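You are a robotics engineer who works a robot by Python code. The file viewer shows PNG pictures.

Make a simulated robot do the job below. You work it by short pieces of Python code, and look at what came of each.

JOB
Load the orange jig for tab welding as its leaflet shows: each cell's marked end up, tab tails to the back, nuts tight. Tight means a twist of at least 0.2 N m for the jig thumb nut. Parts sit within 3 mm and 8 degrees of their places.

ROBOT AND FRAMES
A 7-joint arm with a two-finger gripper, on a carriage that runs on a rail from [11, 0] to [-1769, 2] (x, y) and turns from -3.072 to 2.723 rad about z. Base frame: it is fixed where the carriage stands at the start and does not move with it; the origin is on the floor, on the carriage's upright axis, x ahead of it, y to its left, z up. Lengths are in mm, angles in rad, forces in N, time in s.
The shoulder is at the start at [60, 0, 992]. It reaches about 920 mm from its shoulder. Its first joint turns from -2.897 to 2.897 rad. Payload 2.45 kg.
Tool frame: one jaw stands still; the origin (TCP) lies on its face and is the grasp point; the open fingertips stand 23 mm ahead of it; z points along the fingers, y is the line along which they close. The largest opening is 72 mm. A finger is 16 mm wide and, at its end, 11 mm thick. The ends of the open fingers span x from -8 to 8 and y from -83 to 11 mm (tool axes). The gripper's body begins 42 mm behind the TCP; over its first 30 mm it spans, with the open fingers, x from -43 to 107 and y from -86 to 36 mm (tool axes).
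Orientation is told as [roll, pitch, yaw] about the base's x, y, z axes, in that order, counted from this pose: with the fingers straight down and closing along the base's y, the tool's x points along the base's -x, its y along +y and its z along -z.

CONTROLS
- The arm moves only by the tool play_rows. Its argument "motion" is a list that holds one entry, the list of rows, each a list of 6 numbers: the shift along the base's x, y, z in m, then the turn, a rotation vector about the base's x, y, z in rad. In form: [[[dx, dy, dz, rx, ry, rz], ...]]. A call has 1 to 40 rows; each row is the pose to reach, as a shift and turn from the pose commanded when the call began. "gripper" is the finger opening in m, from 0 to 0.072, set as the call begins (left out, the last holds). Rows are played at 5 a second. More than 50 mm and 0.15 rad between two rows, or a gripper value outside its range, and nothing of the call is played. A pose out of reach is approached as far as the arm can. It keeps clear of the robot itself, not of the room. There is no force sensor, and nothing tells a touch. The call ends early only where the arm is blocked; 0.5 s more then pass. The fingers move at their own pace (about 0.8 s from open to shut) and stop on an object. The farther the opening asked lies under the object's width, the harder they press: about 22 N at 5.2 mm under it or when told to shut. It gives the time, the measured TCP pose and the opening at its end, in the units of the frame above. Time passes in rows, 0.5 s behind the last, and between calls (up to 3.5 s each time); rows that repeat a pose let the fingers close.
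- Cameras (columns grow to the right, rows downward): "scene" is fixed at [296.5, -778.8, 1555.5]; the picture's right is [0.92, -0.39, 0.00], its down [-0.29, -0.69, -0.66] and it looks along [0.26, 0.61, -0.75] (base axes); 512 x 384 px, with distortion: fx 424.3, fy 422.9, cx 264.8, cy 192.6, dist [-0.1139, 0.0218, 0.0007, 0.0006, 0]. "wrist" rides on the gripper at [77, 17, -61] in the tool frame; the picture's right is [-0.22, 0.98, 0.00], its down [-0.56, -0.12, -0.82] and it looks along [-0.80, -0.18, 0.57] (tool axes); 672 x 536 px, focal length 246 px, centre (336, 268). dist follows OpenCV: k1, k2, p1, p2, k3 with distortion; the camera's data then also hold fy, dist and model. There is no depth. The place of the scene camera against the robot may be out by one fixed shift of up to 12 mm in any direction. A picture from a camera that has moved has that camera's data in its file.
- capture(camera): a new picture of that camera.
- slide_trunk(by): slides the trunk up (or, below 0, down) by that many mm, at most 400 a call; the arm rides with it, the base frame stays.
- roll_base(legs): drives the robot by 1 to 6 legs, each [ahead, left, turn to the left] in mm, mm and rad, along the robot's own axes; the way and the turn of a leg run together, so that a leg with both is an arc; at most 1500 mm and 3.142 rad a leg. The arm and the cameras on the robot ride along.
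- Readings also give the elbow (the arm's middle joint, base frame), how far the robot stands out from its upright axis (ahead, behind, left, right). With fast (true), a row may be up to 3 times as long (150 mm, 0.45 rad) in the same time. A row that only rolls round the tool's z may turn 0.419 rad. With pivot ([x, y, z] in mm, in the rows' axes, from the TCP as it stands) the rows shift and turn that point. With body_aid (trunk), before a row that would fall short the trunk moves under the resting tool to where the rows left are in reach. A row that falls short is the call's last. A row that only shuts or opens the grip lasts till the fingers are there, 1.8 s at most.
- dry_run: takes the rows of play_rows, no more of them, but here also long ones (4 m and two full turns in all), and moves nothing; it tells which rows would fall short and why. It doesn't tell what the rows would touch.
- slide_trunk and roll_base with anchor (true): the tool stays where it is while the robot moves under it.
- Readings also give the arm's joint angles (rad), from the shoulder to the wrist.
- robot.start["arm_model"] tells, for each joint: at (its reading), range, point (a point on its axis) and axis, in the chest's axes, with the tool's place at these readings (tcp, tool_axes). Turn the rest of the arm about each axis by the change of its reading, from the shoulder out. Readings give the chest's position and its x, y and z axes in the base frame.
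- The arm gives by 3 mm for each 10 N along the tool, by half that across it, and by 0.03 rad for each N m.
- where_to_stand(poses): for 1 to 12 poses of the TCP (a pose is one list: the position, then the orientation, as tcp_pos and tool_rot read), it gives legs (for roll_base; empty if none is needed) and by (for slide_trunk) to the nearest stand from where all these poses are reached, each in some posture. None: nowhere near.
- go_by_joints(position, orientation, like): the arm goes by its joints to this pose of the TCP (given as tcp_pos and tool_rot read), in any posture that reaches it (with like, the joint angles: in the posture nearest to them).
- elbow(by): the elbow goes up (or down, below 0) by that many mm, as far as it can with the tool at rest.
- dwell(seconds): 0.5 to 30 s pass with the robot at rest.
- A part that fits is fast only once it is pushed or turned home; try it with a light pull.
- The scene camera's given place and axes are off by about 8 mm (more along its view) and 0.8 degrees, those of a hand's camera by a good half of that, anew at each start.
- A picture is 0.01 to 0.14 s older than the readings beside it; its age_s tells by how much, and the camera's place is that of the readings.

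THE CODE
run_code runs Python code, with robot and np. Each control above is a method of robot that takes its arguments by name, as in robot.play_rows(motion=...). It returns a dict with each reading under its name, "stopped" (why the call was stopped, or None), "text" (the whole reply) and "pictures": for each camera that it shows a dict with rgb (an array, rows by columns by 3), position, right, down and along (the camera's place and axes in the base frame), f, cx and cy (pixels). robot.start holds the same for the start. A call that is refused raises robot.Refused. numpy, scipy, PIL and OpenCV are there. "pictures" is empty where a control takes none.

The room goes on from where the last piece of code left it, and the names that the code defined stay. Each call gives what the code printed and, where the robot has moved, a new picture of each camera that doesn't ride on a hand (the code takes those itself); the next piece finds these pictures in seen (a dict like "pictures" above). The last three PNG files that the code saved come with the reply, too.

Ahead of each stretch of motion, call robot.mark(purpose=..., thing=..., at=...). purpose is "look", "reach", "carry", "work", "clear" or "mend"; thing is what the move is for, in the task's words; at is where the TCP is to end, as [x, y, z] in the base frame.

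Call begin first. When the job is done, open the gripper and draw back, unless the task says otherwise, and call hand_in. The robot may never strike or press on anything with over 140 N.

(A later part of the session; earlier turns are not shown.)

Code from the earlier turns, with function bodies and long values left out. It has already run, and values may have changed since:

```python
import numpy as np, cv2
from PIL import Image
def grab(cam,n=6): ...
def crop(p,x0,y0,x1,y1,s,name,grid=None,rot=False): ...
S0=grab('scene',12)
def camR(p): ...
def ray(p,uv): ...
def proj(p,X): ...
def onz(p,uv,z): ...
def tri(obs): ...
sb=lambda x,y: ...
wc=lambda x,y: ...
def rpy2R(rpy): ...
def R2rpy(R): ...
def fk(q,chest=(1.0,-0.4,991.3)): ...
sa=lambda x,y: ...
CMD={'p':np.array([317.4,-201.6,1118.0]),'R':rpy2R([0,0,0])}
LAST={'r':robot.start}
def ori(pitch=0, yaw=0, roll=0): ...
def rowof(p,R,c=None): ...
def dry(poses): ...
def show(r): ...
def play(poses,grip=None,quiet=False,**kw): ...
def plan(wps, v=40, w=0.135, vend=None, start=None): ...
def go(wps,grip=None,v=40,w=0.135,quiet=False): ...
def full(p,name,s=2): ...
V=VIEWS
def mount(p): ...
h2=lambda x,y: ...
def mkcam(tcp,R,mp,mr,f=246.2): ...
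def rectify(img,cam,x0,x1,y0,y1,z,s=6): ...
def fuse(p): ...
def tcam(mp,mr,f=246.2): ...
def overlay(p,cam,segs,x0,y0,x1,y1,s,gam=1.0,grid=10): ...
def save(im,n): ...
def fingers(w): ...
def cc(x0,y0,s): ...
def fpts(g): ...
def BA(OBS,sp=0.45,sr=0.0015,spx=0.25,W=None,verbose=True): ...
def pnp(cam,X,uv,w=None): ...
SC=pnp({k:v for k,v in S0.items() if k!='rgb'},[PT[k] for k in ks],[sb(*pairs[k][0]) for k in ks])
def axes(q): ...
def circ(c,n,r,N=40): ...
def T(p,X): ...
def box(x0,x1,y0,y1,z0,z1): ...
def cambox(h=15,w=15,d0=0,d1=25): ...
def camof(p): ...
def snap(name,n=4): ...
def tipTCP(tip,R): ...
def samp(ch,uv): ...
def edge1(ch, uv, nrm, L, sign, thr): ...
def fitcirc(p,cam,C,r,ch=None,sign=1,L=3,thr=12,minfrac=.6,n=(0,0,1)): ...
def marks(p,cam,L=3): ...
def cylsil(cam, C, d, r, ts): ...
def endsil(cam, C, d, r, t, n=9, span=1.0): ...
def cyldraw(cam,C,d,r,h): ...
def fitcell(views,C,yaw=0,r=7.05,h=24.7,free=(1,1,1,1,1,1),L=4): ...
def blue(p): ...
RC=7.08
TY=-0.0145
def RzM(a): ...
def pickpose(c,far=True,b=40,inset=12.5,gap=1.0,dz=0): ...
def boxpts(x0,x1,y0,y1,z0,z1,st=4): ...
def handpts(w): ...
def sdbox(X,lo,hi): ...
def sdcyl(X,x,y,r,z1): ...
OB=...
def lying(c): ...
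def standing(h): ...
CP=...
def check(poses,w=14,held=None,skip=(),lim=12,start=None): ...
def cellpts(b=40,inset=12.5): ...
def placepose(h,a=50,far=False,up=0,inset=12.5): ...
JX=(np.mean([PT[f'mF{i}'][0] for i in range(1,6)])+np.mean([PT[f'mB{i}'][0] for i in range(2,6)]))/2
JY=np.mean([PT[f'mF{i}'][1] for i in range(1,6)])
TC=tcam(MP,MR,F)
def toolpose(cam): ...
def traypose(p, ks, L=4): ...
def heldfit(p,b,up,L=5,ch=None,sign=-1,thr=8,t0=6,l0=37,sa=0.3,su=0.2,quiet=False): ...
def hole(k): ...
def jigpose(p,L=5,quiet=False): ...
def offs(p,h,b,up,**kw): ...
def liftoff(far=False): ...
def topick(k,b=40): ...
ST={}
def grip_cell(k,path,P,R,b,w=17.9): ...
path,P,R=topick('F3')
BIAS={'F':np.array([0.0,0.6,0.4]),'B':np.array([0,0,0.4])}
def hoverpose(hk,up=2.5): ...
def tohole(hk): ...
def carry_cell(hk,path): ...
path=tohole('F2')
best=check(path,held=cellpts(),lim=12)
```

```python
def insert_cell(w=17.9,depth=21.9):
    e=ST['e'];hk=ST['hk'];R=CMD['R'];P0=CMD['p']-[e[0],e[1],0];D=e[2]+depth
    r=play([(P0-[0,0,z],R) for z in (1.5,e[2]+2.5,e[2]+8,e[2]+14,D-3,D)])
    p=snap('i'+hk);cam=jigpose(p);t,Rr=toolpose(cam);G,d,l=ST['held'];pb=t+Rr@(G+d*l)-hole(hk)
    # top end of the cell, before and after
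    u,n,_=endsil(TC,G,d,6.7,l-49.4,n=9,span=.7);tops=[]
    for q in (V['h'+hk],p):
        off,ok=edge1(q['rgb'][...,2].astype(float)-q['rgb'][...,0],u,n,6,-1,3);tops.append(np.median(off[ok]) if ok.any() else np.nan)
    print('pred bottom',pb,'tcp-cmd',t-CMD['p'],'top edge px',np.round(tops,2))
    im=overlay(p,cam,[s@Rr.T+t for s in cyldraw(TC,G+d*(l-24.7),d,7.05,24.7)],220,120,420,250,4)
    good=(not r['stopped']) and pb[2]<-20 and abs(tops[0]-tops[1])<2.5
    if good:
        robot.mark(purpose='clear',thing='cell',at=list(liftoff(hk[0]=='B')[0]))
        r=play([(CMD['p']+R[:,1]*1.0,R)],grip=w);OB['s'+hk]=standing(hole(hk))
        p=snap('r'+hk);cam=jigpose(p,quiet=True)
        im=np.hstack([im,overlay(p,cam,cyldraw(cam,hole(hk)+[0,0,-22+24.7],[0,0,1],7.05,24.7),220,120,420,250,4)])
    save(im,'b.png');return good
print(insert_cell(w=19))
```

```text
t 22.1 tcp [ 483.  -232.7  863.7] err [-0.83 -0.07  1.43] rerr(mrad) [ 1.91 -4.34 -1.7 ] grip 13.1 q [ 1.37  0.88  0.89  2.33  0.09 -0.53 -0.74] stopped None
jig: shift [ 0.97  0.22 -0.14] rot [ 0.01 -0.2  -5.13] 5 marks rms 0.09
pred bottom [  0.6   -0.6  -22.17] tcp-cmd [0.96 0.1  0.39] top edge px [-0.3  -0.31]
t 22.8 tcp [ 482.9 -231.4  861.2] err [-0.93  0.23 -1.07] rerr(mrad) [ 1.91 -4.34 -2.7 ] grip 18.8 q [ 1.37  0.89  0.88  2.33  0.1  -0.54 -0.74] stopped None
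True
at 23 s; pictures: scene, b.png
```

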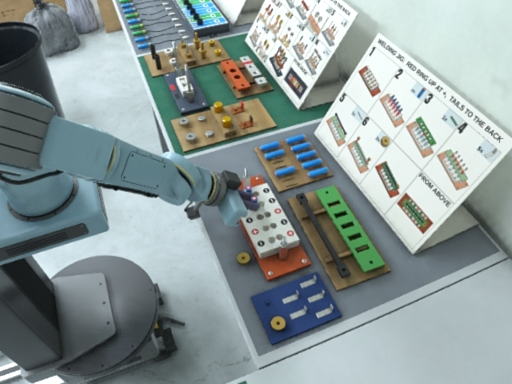

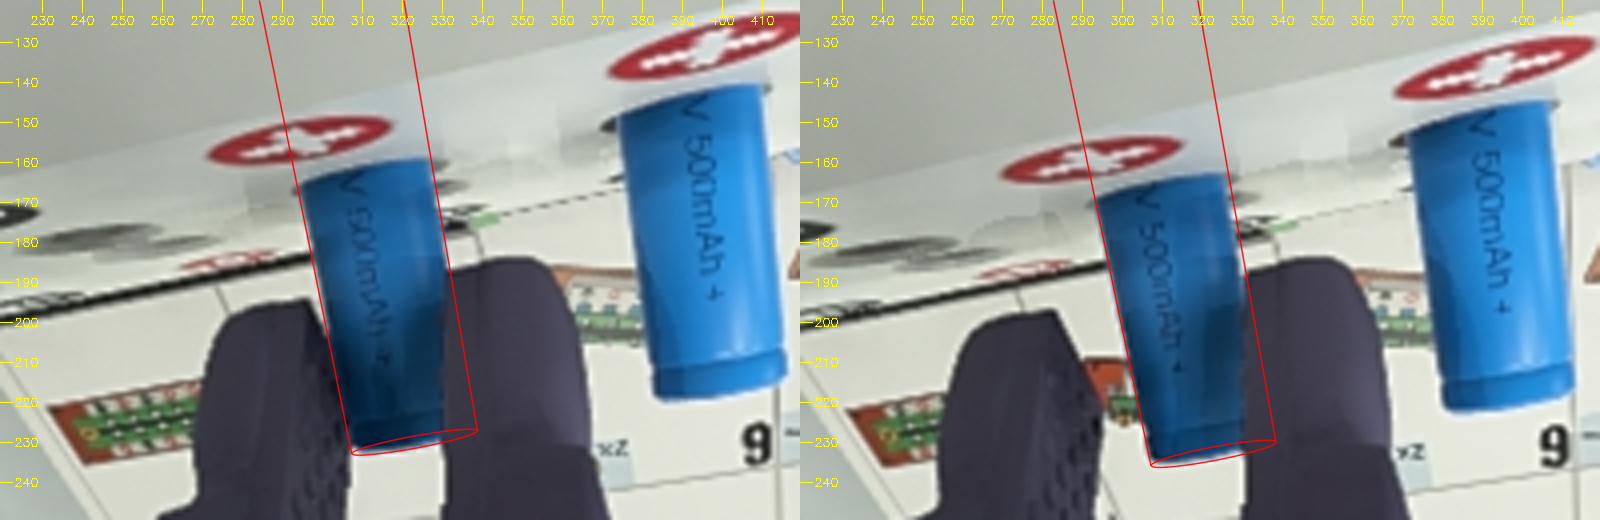

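```python
def okpath(best,path,ends=2): return all(v[0]>3 or v[1]==1 or v[1]>len(path)-ends for v in best.values())
def do_front(k,hk):
    path,P,R=topick(k);best=check(path,w=19,skip=('cell'+k,),lim=8)
    if not okpath(best,path): return False
    grip_cell(k,path,P,R,40,w=None)
    if not(12<LAST['r']['grip_width']<14.5 and abs(ST['up'])<1.5): return False
    path=tohole(hk);best=check(path,held=cellpts(),lim=8)
    if not okpath(best,path): return False
    Image.open('a.png').save('c.png')
    carry_cell(hk,path);return True
print(do_front('F4','F3'))
```

```text
rows 16 near: {'fixed/sF2': (0.2, 1), 'fixed/tray': (0.6, 16), 'moving/tray': (0.6, 16), 'moving/sF2': (4.7, 1), 'fixed/table': (4.8, 16), 'moving/table': (4.8, 16), 'fixed/sF1': (6.7, 1)}
t 26.4 tcp [ 641.6 -144.7  830. ] err [0.46 0.46 2.48] rerr(mrad) [-2.32 -1.1   1.43] grip 18.8 q [ 0.18  1.29 -0.09  0.69 -0.91  2.32 -1.07] stopped None
t 26.9 tcp [ 641.9 -144.8  829.9] err [0.77 1.26 2.38] rerr(mrad) [-3.13 -4.08  1.06] grip 13.0 q [ 0.18  1.3  -0.09  0.69 -0.91  2.32 -1.07] stopped None
tray: shift [-0.21  0.16 -0.31] rot [2.85 0.07 1.36] bias 0.01 n 182 med 0.13
tcp-cmd [0.36 0.59 0.69] up 0.7476137873926518
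held: up 0.55 y -6.87 ang 40.05 side -0.55 len 37.24 bias -0.10 n=59 med 0.08
rows 15 near: {'held/block': (3.1, 15), 'held/tray': (6.5, 1)}
t 30.5 tcp [ 483.8 -263.7  885.7] err [-0.57  0.58 -0.24] rerr(mrad) [ 4.52  2.65 -1.64] grip 12.7 q [ 1.49  0.89  1.    2.26  0.22 -0.37 -0.99] stopped None
jig: shift [0.32 0.59 0.37] rot [1.7  4.2  1.62] 7 marks rms 0.08
held: up 0.55 y -6.53 ang 39.94 side 0.26 len 37.30 bias -0.77 n=59 med 0.14
bottom-hole [-0.06  0.69  2.02] tilt mrad [-7.73  9.71] tcp-cmd [0.37 0.59 0.12]
True
at 30 s; pictures: scene, c.png, a.png
```

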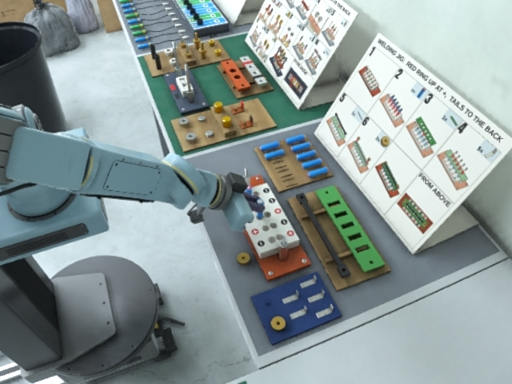

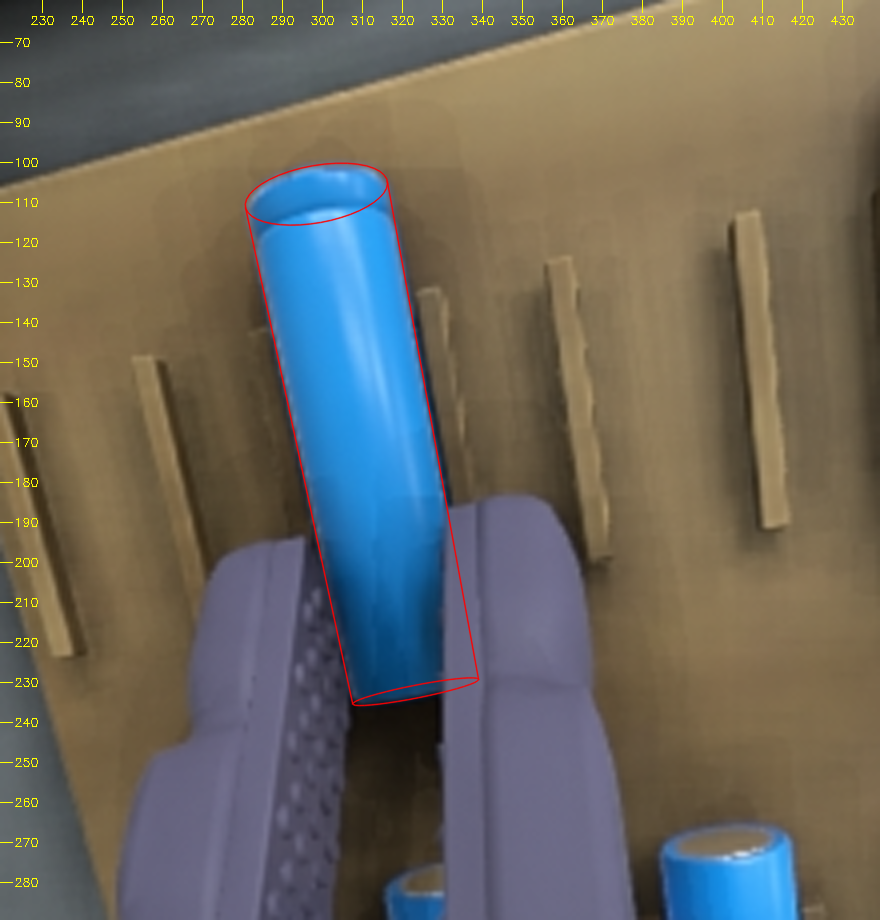

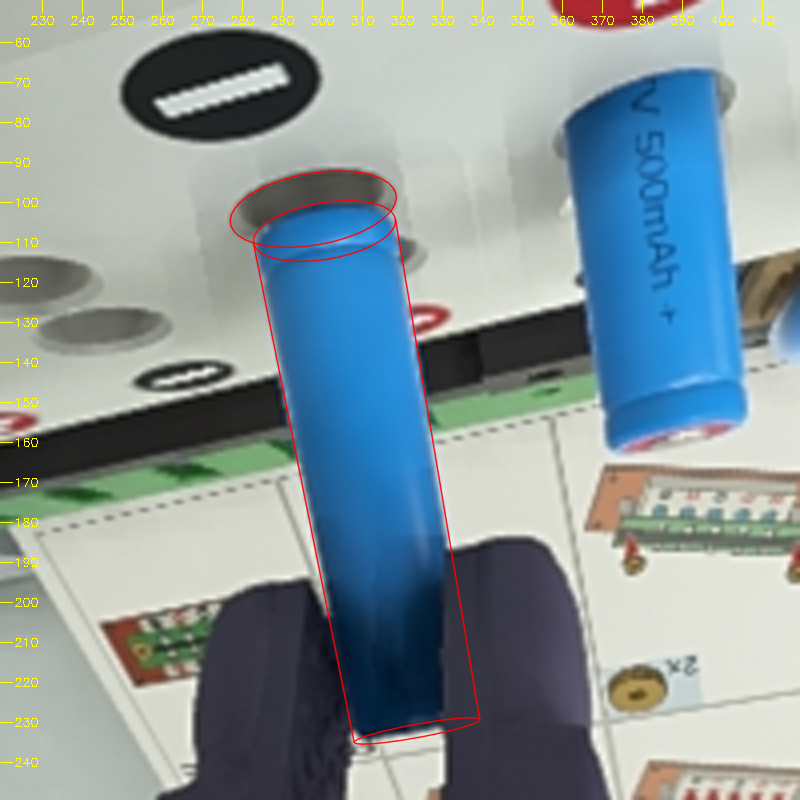

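```python
ST['e'][1]-=0.2
ok=insert_cell(w=19,depth=21.2)
print(ok)
if ok: print(do_front('F2','F4'))
```

```text
t 32.0 tcp [ 484.  -264.5  862.8] err [-0.43  0.27  0.08] rerr(mrad) [ 0.    0.66 -1.  ] grip 12.7 q [ 1.47  0.96  0.96  2.26  0.2  -0.43 -0.99] stopped None
jig: shift [0.38 0.56 0.06] rot [0.11 1.83 0.49] 6 marks rms 0.24
pred bottom [  0.22  -0.3  -21.34] tcp-cmd [ 0.34  0.31 -0.12] top edge px [-1.9  -1.83]
t 32.6 tcp [ 484.6 -262.9  863.4] err [0.17 0.87 0.68] rerr(mrad) [ 0.    0.66 -1.  ] grip 19.1 q [ 1.47  0.96  0.96  2.26  0.2  -0.44 -0.99] stopped None
True
rows 16 near: {'fixed/sF3': (-0.1, 1), 'fixed/tray': (0.6, 16), 'moving/tray': (0.6, 16), 'fixed/cellF1': (4.3, 16), 'fixed/table': (4.8, 16), 'moving/table': (4.8, 16), 'moving/sF3': (4.9, 1), 'fixed/sF2': (6.9, 1)}
t 36.4 tcp [641.6 -80.  829.7] err [-0.46  1.26  2.18] rerr(mrad) [ 0.74 -2.14  1.86] grip 19.1 q [ 0.09  1.25 -0.09  0.79 -0.8   2.24 -0.94] stopped None
t 37.2 tcp [641.8 -80.4 829.5] err [-0.25  1.76  1.98] rerr(mrad) [ 0.76 -0.14 -1.14] grip 12.7 q [ 0.09  1.26 -0.09  0.79 -0.81  2.25 -0.94] stopped None
tray: shift [-0.15  0.08  0.15] rot [-3.44 -0.07  1.89] bias 0.03 n 103 med 0.09
tcp-cmd [-0.03  0.76  0.84] up 0.5588591031960277
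held: up 0.36 y -6.80 ang 40.04 side -1.08 len 37.78 bias -0.06 n=59 med 0.06
rows 15 near: {'held/block': (3.6, 15), 'held/tray': (6.5, 1), 'fixed/cellF1': (7.0, 1)}
t 40.7 tcp [ 483.9 -296.3  887.1] err [-0.23 -0.21  0.63] rerr(mrad) [ 0.    0.66 -4.  ] grip 12.7 q [ 1.55  0.93  1.02  2.18  0.28 -0.28 -1.15] stopped None
jig: shift [ 0.7  -0.    0.56] rot [0.85 3.02 2.23] 6 marks rms 0.10
held: up 0.36 y -6.59 ang 39.96 side -0.29 len 37.97 bias -0.74 n=59 med 0.13
bottom-hole [ 0.35 -0.66  2.55] tilt mrad [-4.   -3.62] tcp-cmd [ 0.58 -0.3   0.71]
True
at 41 s; pictures: scene, b.png, c.png, a.png
```

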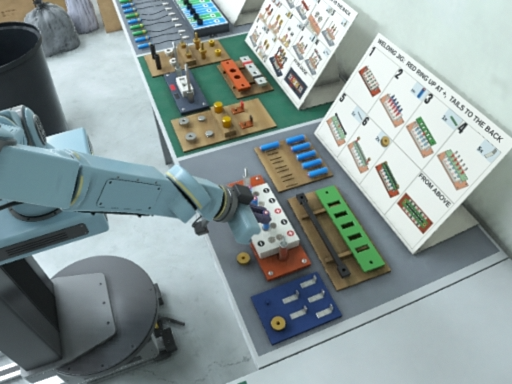

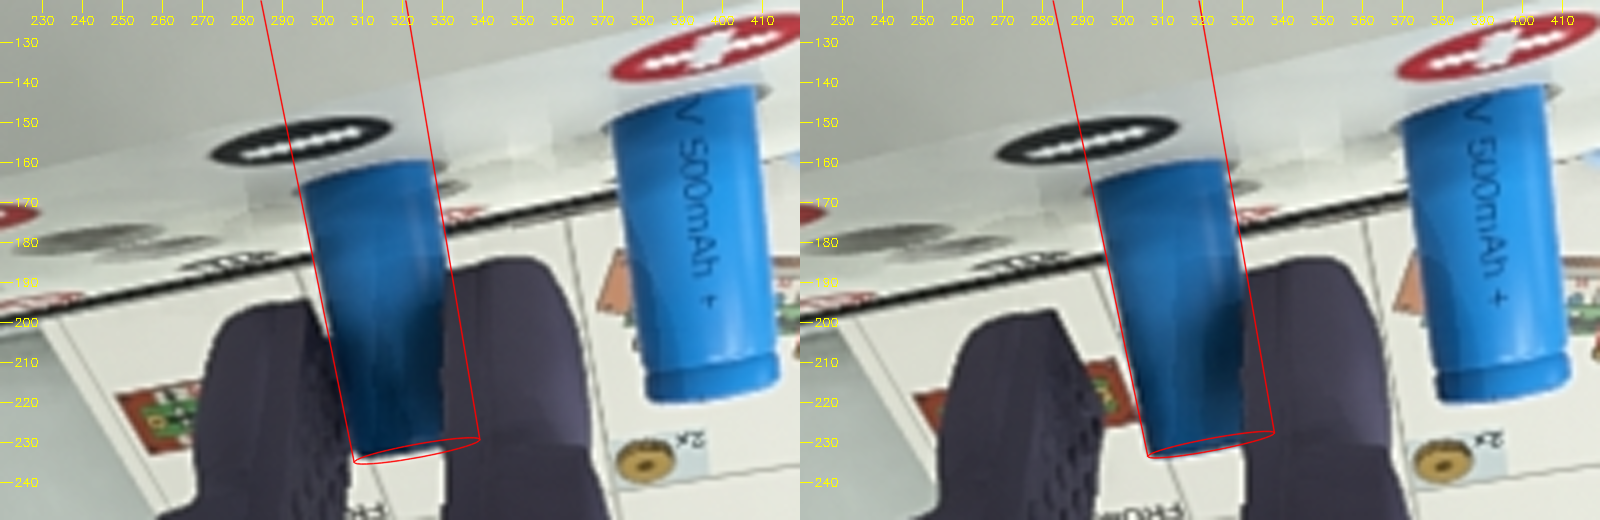

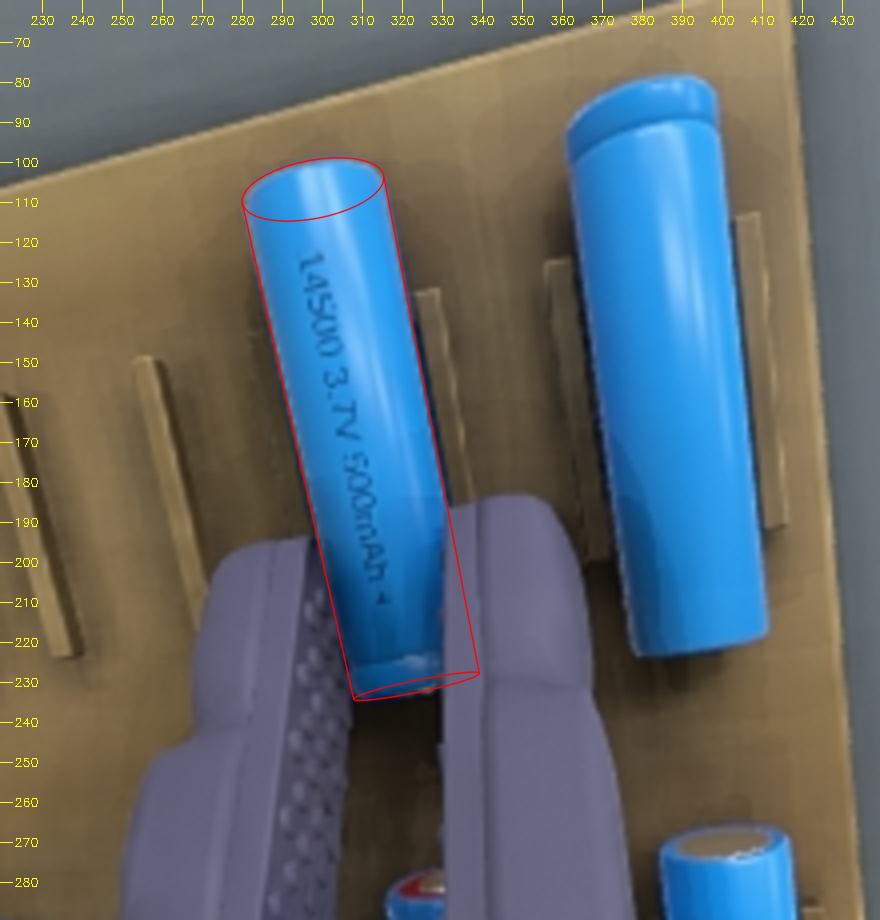

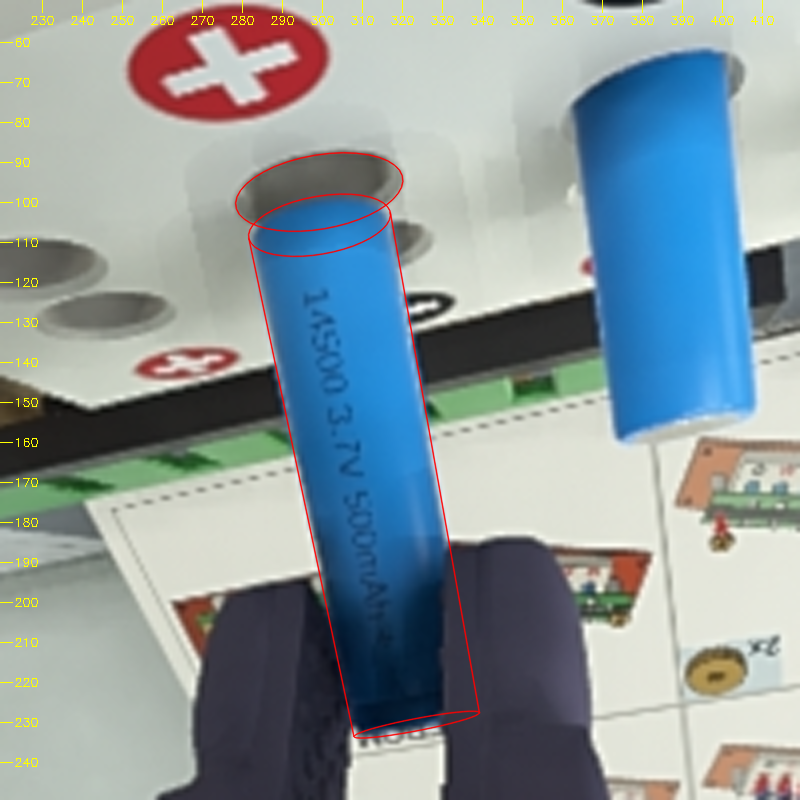

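```python
ok=insert_cell(w=19,depth=21.5)
print(ok)
if ok: print(do_front('F1','F5'))
```

```text
t 42.2 tcp [ 484.  -295.2  862.9] err [0.22 0.23 0.47] rerr(mrad) [-1.29  2.66 -0.53] grip 12.7 q [ 1.53  0.99  0.99  2.19  0.26 -0.33 -1.15] stopped None
jig: shift [ 0.58 -0.12  0.48] rot [1.17 3.25 3.73] 5 marks rms 0.37
pred bottom [  0.08   0.54 -21.72] tcp-cmd [0.7  0.21 0.51] top edge px [-0.32 -0.67]
t 42.8 tcp [ 483.3 -292.9  862.7] err [-0.48  1.53  0.27] rerr(mrad) [-1.29  2.66 -0.53] grip 18.8 q [ 1.53  0.99  0.99  2.19  0.26 -0.34 -1.15] stopped None
True
rows 16 near: {'fixed/tray': (0.6, 16), 'moving/tray': (0.6, 16), 'fixed/sF4': (1.3, 1), 'moving/sF4': (3.7, 1), 'fixed/table': (4.8, 16), 'moving/table': (4.8, 16), 'fixed/sF3': (5.6, 1)}
t 46.5 tcp [641.6 -50.  830.4] err [-0.92 -0.69  2.88] rerr(mrad) [-0.03 -2.13  1.5 ] grip 18.8 q [ 0.05  1.24 -0.06  0.82 -0.79  2.23 -0.87] stopped None
t 47.5 tcp [642.8 -49.  830.4] err [0.29 1.21 2.88] rerr(mrad) [ 1.5  -2.15  0.22] grip 13.0 q [ 0.05  1.24 -0.06  0.81 -0.79  2.23 -0.87] stopped None
tray: shift [0.   0.22 0.15] rot [0.71 0.04 0.04] bias -0.05 n 60 med 0.11
tcp-cmd [0.2  0.71 1.34] up 0.08325598616238494
held: up -0.12 y -6.91 ang 40.07 side -0.91 len 37.46 bias 0.01 n=59 med 0.08
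rows 15 near: {'held/block': (3.3, 15), 'held/tray': (6.5, 1)}
t 51.1 tcp [ 484.1 -327.8  887.1] err [0.53 0.29 0.94] rerr(mrad) [-0.    1.66  4.  ] grip 13.0 q [ 1.57  0.95  1.01  2.1   0.27 -0.17 -1.24] stopped None
jig: shift [0.74 0.12 0.13] rot [0.27 2.65 2.7 ] 4 marks rms 0.05
held: up -0.11 y -6.73 ang 39.96 side 0.24 len 37.51 bias -0.68 n=59 med 0.16
bottom-hole [0.89 0.13 2.36] tilt mrad [-4.39  5.18] tcp-cmd [1.13 0.28 0.38]
True
at 51 s; pictures: scene, b.png, c.png, a.png
```

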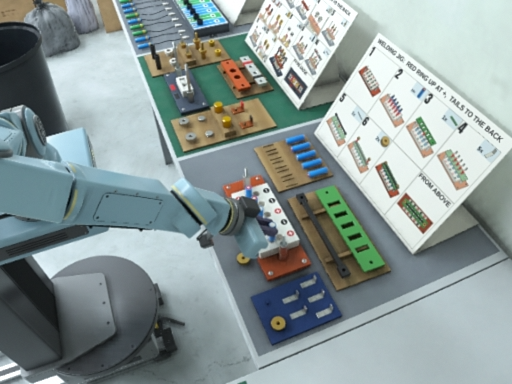

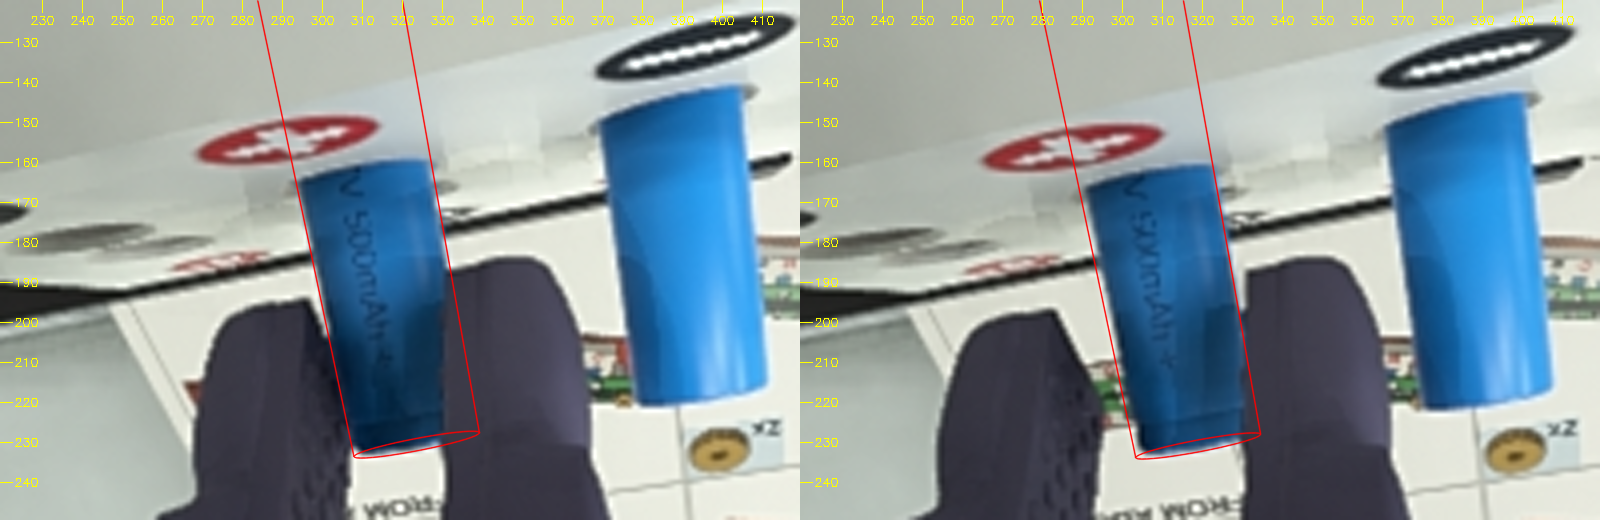

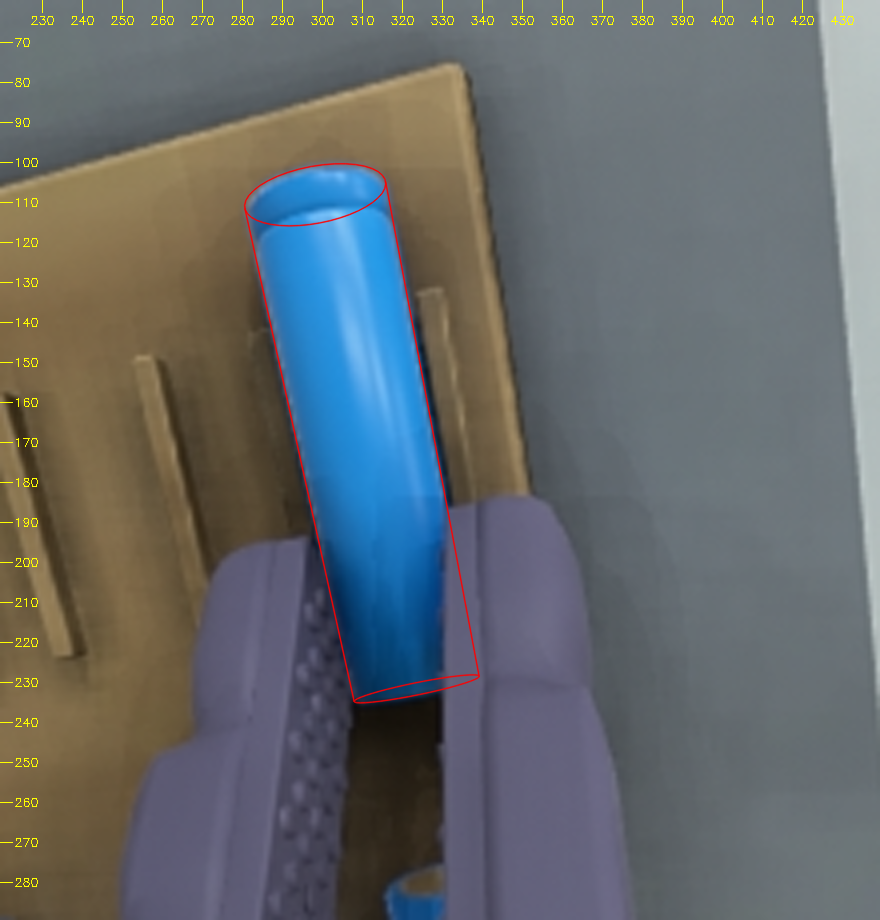

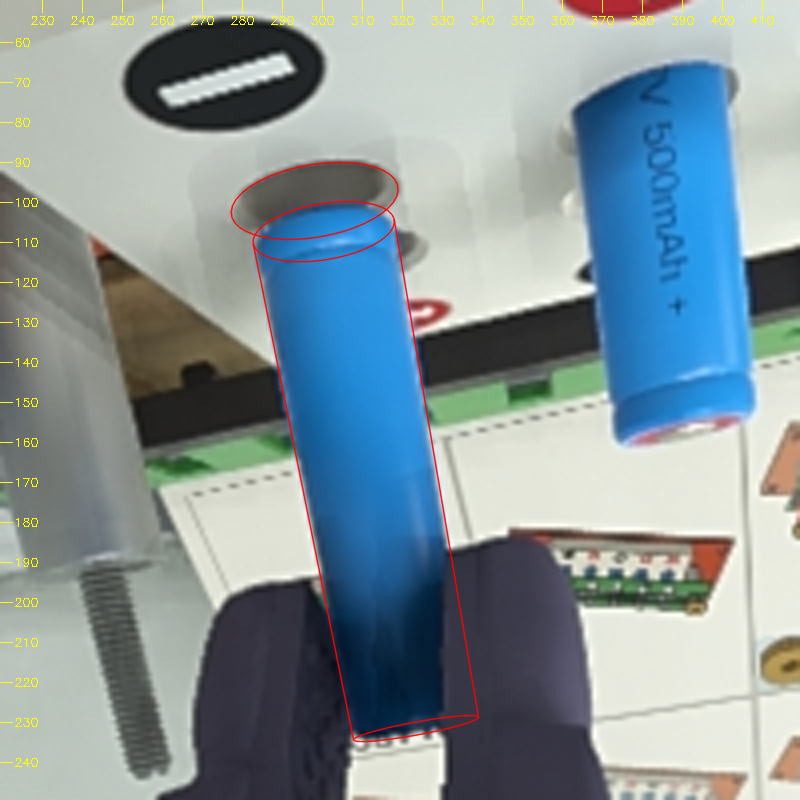

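```python
ST['e'][0]=0.55
ok=insert_cell(w=19,depth=21.0)
print(ok)
# measure post, stud and bar geometry from the side views
for v in ('hF2','hF5','v7'):
    p=V[v];cam=p['cam']
    segs=[circ([JX+.2*s,JY+99*s,z],[0,0,1],r) for s in (1,-1) for z,r in ((860,8),(886,3))]
    save(overlay(p,cam,segs,0,0,672,300,2),'c.png' if v=='hF5' else 'a.png')
```

```text
t 52.6 tcp [ 483.2 -327.9  862.8] err [ 0.18  0.32 -0.  ] rerr(mrad) [-0.    1.66  4.  ] grip 13.0 q [ 1.57  1.02  1.    2.1   0.31 -0.22 -1.31] stopped None
jig: shift [0.55 0.65 0.36] rot [ 0.18 -0.12  0.51] 3 marks rms 0.04
pred bottom [  0.06   0.1  -21.07] tcp-cmd [0.71 0.46 0.25] top edge px [-0.84 -1.13]
t 53.4 tcp [ 483.1 -327.   863.4] err [0.08 0.22 0.6 ] rerr(mrad) [-0.    1.66  4.  ] grip 18.7 q [ 1.57  1.02  1.    2.11  0.31 -0.23 -1.31] stopped None
True
at 53 s; pictures: scene, b.png, c.png, a.png
```

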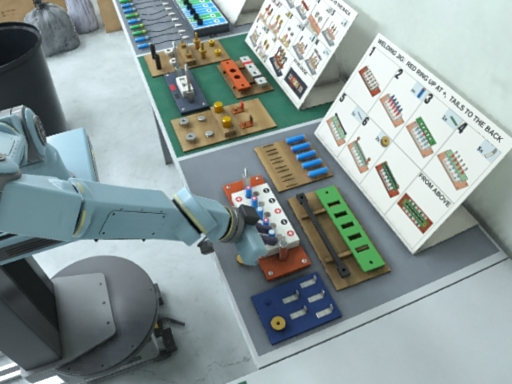

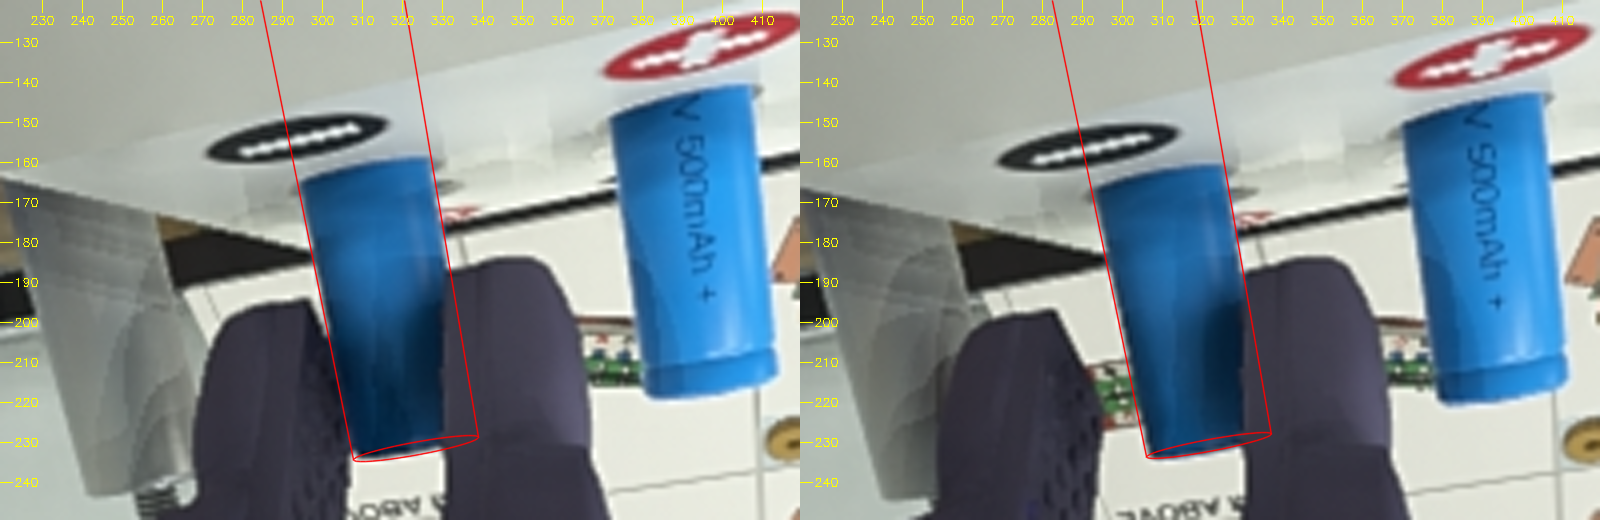

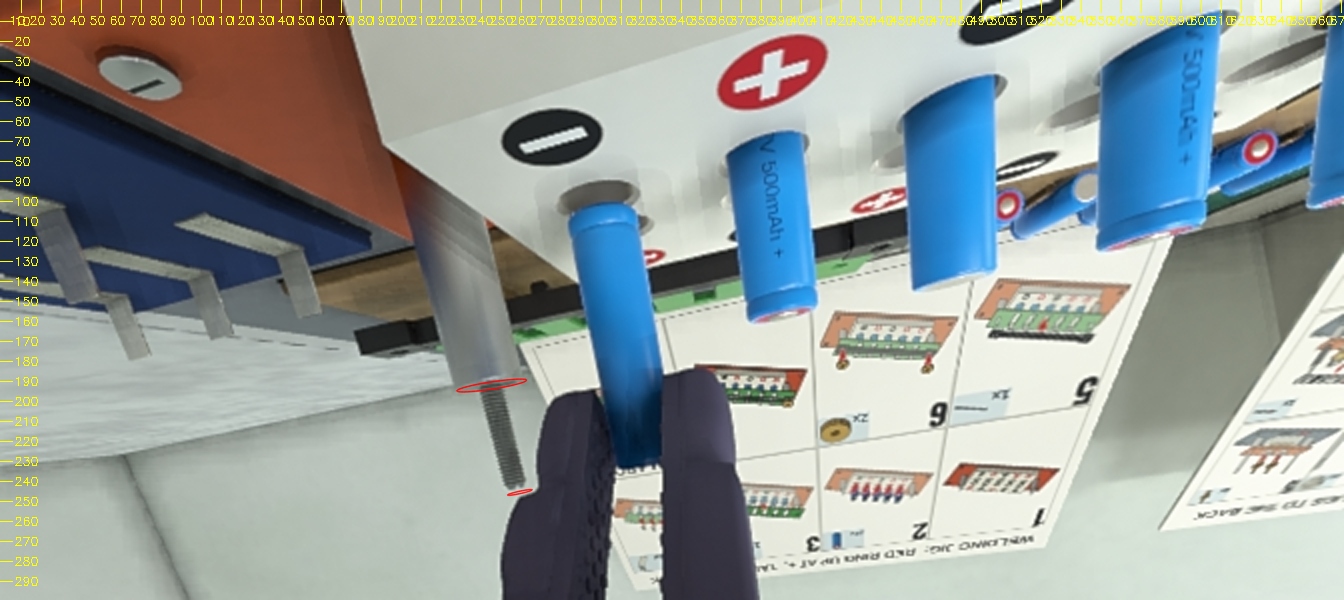

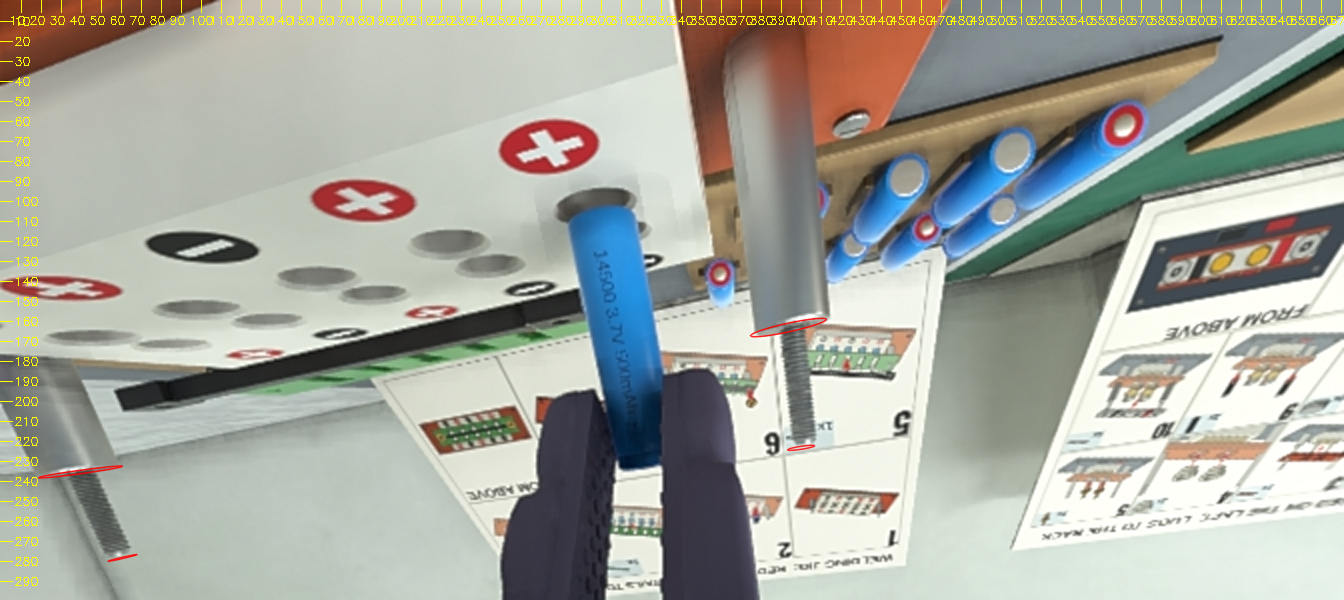

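```python
BB=45
for k in CP:
    if k[0]=='B': CP[k]=CP[k]+[0,0,0]
P,R=pickpose(CP['B5']+[-0.4,0.2,0],far=False,b=BB,gap=1.2,dz=-1.2);print(P)
Pv=P+[0,0,32]
path=plan([liftoff(),((490,-315,945),ori(-47,-25)),((570,-255,960),ori(-45,-90)),((640,-205,925),ori(-45,-150)),(Pv,R)],v=42,w=.14)
best=check(path,w=19,lim=30)
dry(path[1::2]+[path[-1]]+[(P,R)])
check([(P,R)],w=19,lim=30,start=(Pv,R),skip=('cellB5',))
for k in ('B5','B3','B1'):
    Pp,Rp=placepose(hole(k),a=45,far=True,up=-22,inset=12)
    check([(Pp,Rp)],w=19,lim=25,start=(Pp+[0,0,25],Rp))
```

```text
[ 656.2  -193.47  826.36]
rows 25 near: {'fixed/sF5': (0.6, 1), 'moving/sF5': (4.5, 1), 'fixed/sF4': (6.5, 1), 'moving/stud2': (6.6, 1), 'fixed/block': (17.6, 1), 'moving/block': (17.6, 1), 'fixed/cellB5': (19.2, 25), 'moving/cellB4': (19.9, 25), 'moving/cellB5': (20.4, 25)}
every row is in reach
rows 1 near: {'fixed/tray': (0.2, 1), 'moving/tray': (0.2, 1), 'moving/cellB4': (1.2, 1), 'fixed/table': (4.4, 1), 'moving/table': (4.4, 1), 'wrist/stud1': (13.8, 1), 'palm/bar': (17.6, 1), 'palm/block': (24.4, 1), 'fixed/lid': (26.6, 1), 'moving/cellB3': (30.0, 1)}
rows 1 near: {'fixed/sF5': (6.6, 1), 'moving/sF4': (7.7, 1), 'fixed/stud2': (8.6, 1), 'moving/sF5': (9.6, 1), 'fixed/block': (10.4, 1), 'moving/block': (10.4, 1), 'camera/lid': (13.3, 1), 'camera/bar': (16.5, 1)}
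rows 1 near: {'fixed/sF3': (6.6, 1), 'moving/sF2': (7.7, 1), 'moving/sF3': (9.6, 1), 'fixed/block': (10.4, 1), 'moving/block': (10.4, 1), 'fixed/sF4': (11.1, 1), 'camera/lid': (13.3, 1), 'camera/bar': (16.6, 1)}
rows 1 near: {'moving/stud1': (3.7, 1), 'fixed/sF1': (6.6, 1), 'moving/sF1': (9.6, 1), 'fixed/block': (10.4, 1), 'moving/block': (10.4, 1), 'fixed/sF2': (11.1, 1), 'camera/lid': (15.4, 1), 'camera/bar': (16.7, 1)}
at 53 s; pictures: scene
```

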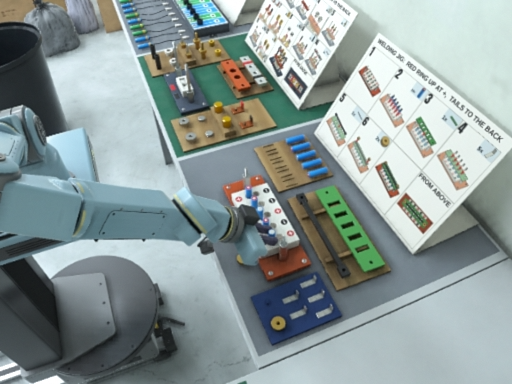

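```python
BB=43
P,R=pickpose(CP['B5']+[-0.4,0.2,0],far=False,b=BB,gap=1.2,dz=-1.2)
Pv=P+[0,0,30]
path=plan([liftoff(),((490,-315,945),ori(-47,-25)),((570,-255,960),ori(-44,-90)),((640,-205,925),ori(-43,-150)),(Pv,R)],v=42,w=.142)
robot.mark(purpose='reach',thing='cell',at=list(P))
r=play(path,grip=18)
p=snap('b0');full(p,'a.png')
q=r['joint angles'];t,Rr,pts=fk(q);ax=axes(q);print('wrist',pts[5],'ax6',ax[5],'ax5',ax[4],'elbow',r['elbow'])
c=traypose(p,[j for j in CP if 'cell'+j in OB]);t,Rr=toolpose(c);print('tcp-cmd',t-CMD['p'])
S=grab('scene',3)
segs=[(circ(pts[5]-ax[5]*d,ax[5],45),(0,255,0)) for d in (0,40)]+[pts[5][None],np.array([[JX,-171.2,860],[JX,-171.2,885.5]])]
save(overlay(S,SC,segs,180,90,330,230,7),'b.png')
```

```text
t 58.7 tcp [ 656.9 -192.6  858.5] err [0.12 0.87 1.58] rerr(mrad) [-3.68 -2.46  0.49] grip 18.7 q [ 1.03  1.08  1.01  1.83  1.19 -0.52  1.43] stopped None
wrist [ 533.63 -191.09  990.41] ax6 [ 0.97 -0.14  0.22] ax5 [ 0.71  0.41 -0.58] elbow [278.9, -298.4, 1165.1]
tray: shift [ 0.19 -0.39 -0.67] rot [ 0.03 -0.14  0.65] bias 0.10 n 151 med 0.09
tcp-cmd [ 0.29 -0.21 -0.1 ]
at 59 s; pictures: scene, a.png, b.png
```

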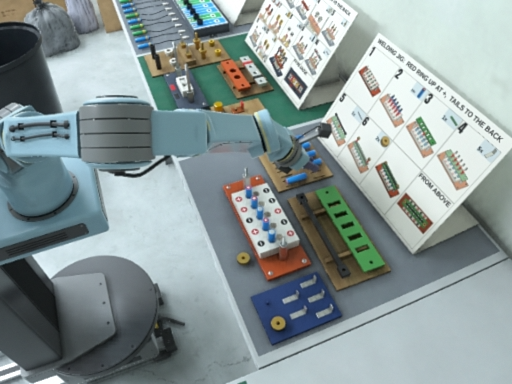

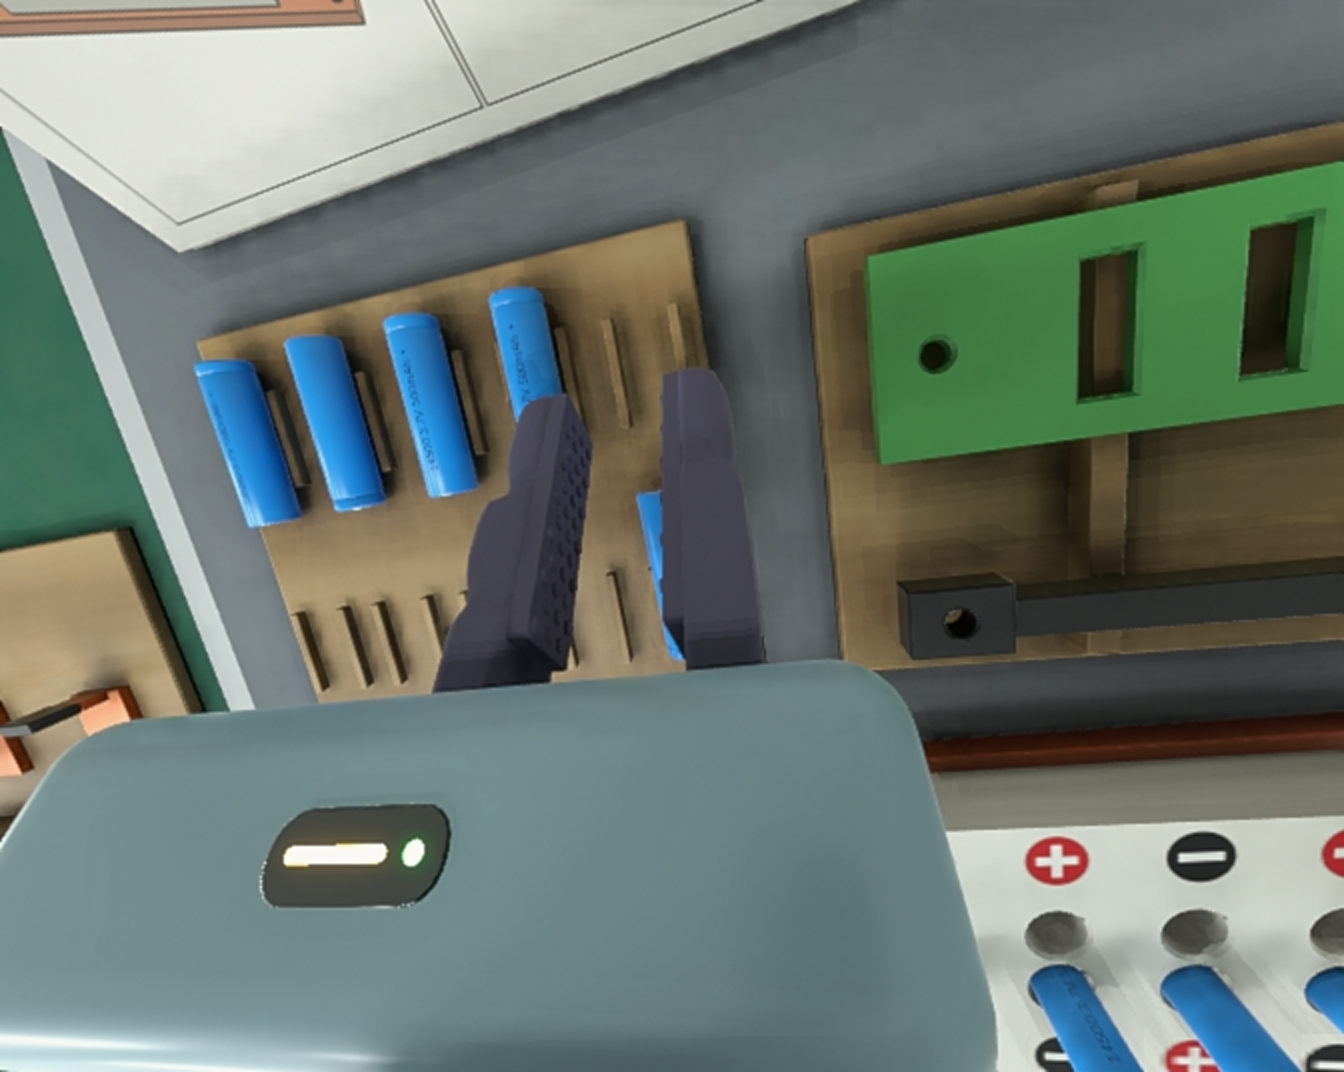

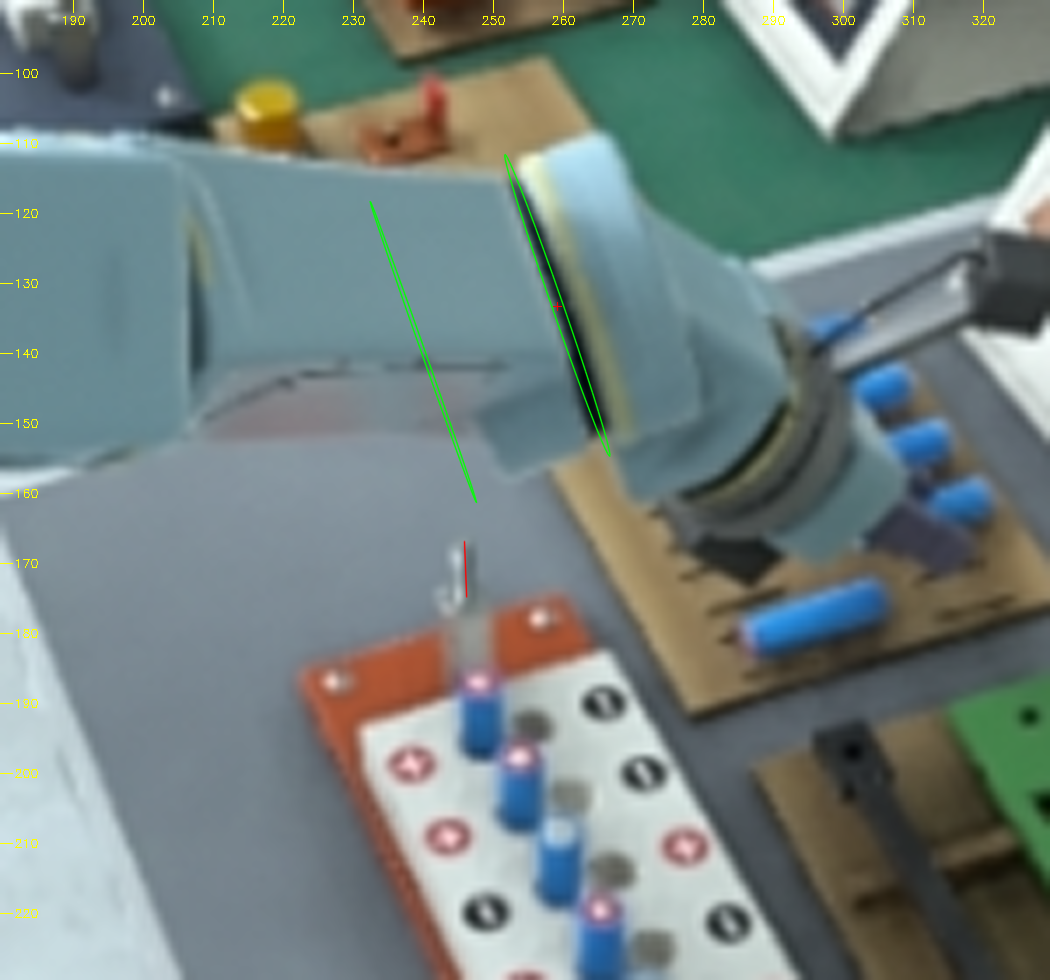

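```python
p=V['b0'];cb=traypose(p,['B1','B2','B3','B4'])
S=grab('scene',8)
a=cv2.resize(S0['rgb'][125:350,210:400],None,fx=4,fy=4,interpolation=cv2.INTER_CUBIC);b=cv2.resize(S['rgb'][125:350,210:400],None,fx=4,fy=4,interpolation=cv2.INTER_CUBIC)
save(np.hstack([a,b]),'a.png')
s2=cc(180,90,7)
print(onz(SC,s2(745,637),811.3),onz(SC,s2(882,598),811.3))
print('ref F5',onz(SC,sb(425,350),811.3),onz(SC,sb(542,315),811.3),CP['F5'])
c0=(onz(SC,s2(745,637),811.3)+onz(SC,s2(882,598),811.3))/2
o=fitcell([(p,cb),(S,SC)],c0,yaw=0,r=7.05,h=24.6,free=(1,1,0,1,0,0),L=4);print(o)
c=o[0]
segs=cyldraw(cb,c[:3],[np.cos(c[3]),np.sin(c[3]),0],7.05,24.6)
save(overlay(p,cb,segs,270,130,400,350,5,0.8),'b.png')
save(overlay(S,SC,cyldraw(SC,c[:3],[np.cos(c[3]),np.sin(c[3]),0],7.05,24.6),265,155,340,200,14),'c.png')
```

```text
tray: shift [ 0.19 -0.39 -0.67] rot [ 0.03 -0.14  0.65] bias 0.10 n 151 med 0.09
[ 605.15 -181.44  811.3 ] [ 655.79 -183.02  811.3 ]
ref F5 [ 589.89 -182.86  811.3 ] [ 640.28 -183.62  811.3 ] [ 613.18 -184.8   811.3 ]
(array([ 629.28, -183.36,  811.3 ,   -0.01,    7.05,   24.6 ]), np.float64(0.5649536864945007), 73)
at 59 s; pictures: a.png, b.png, c.png
```

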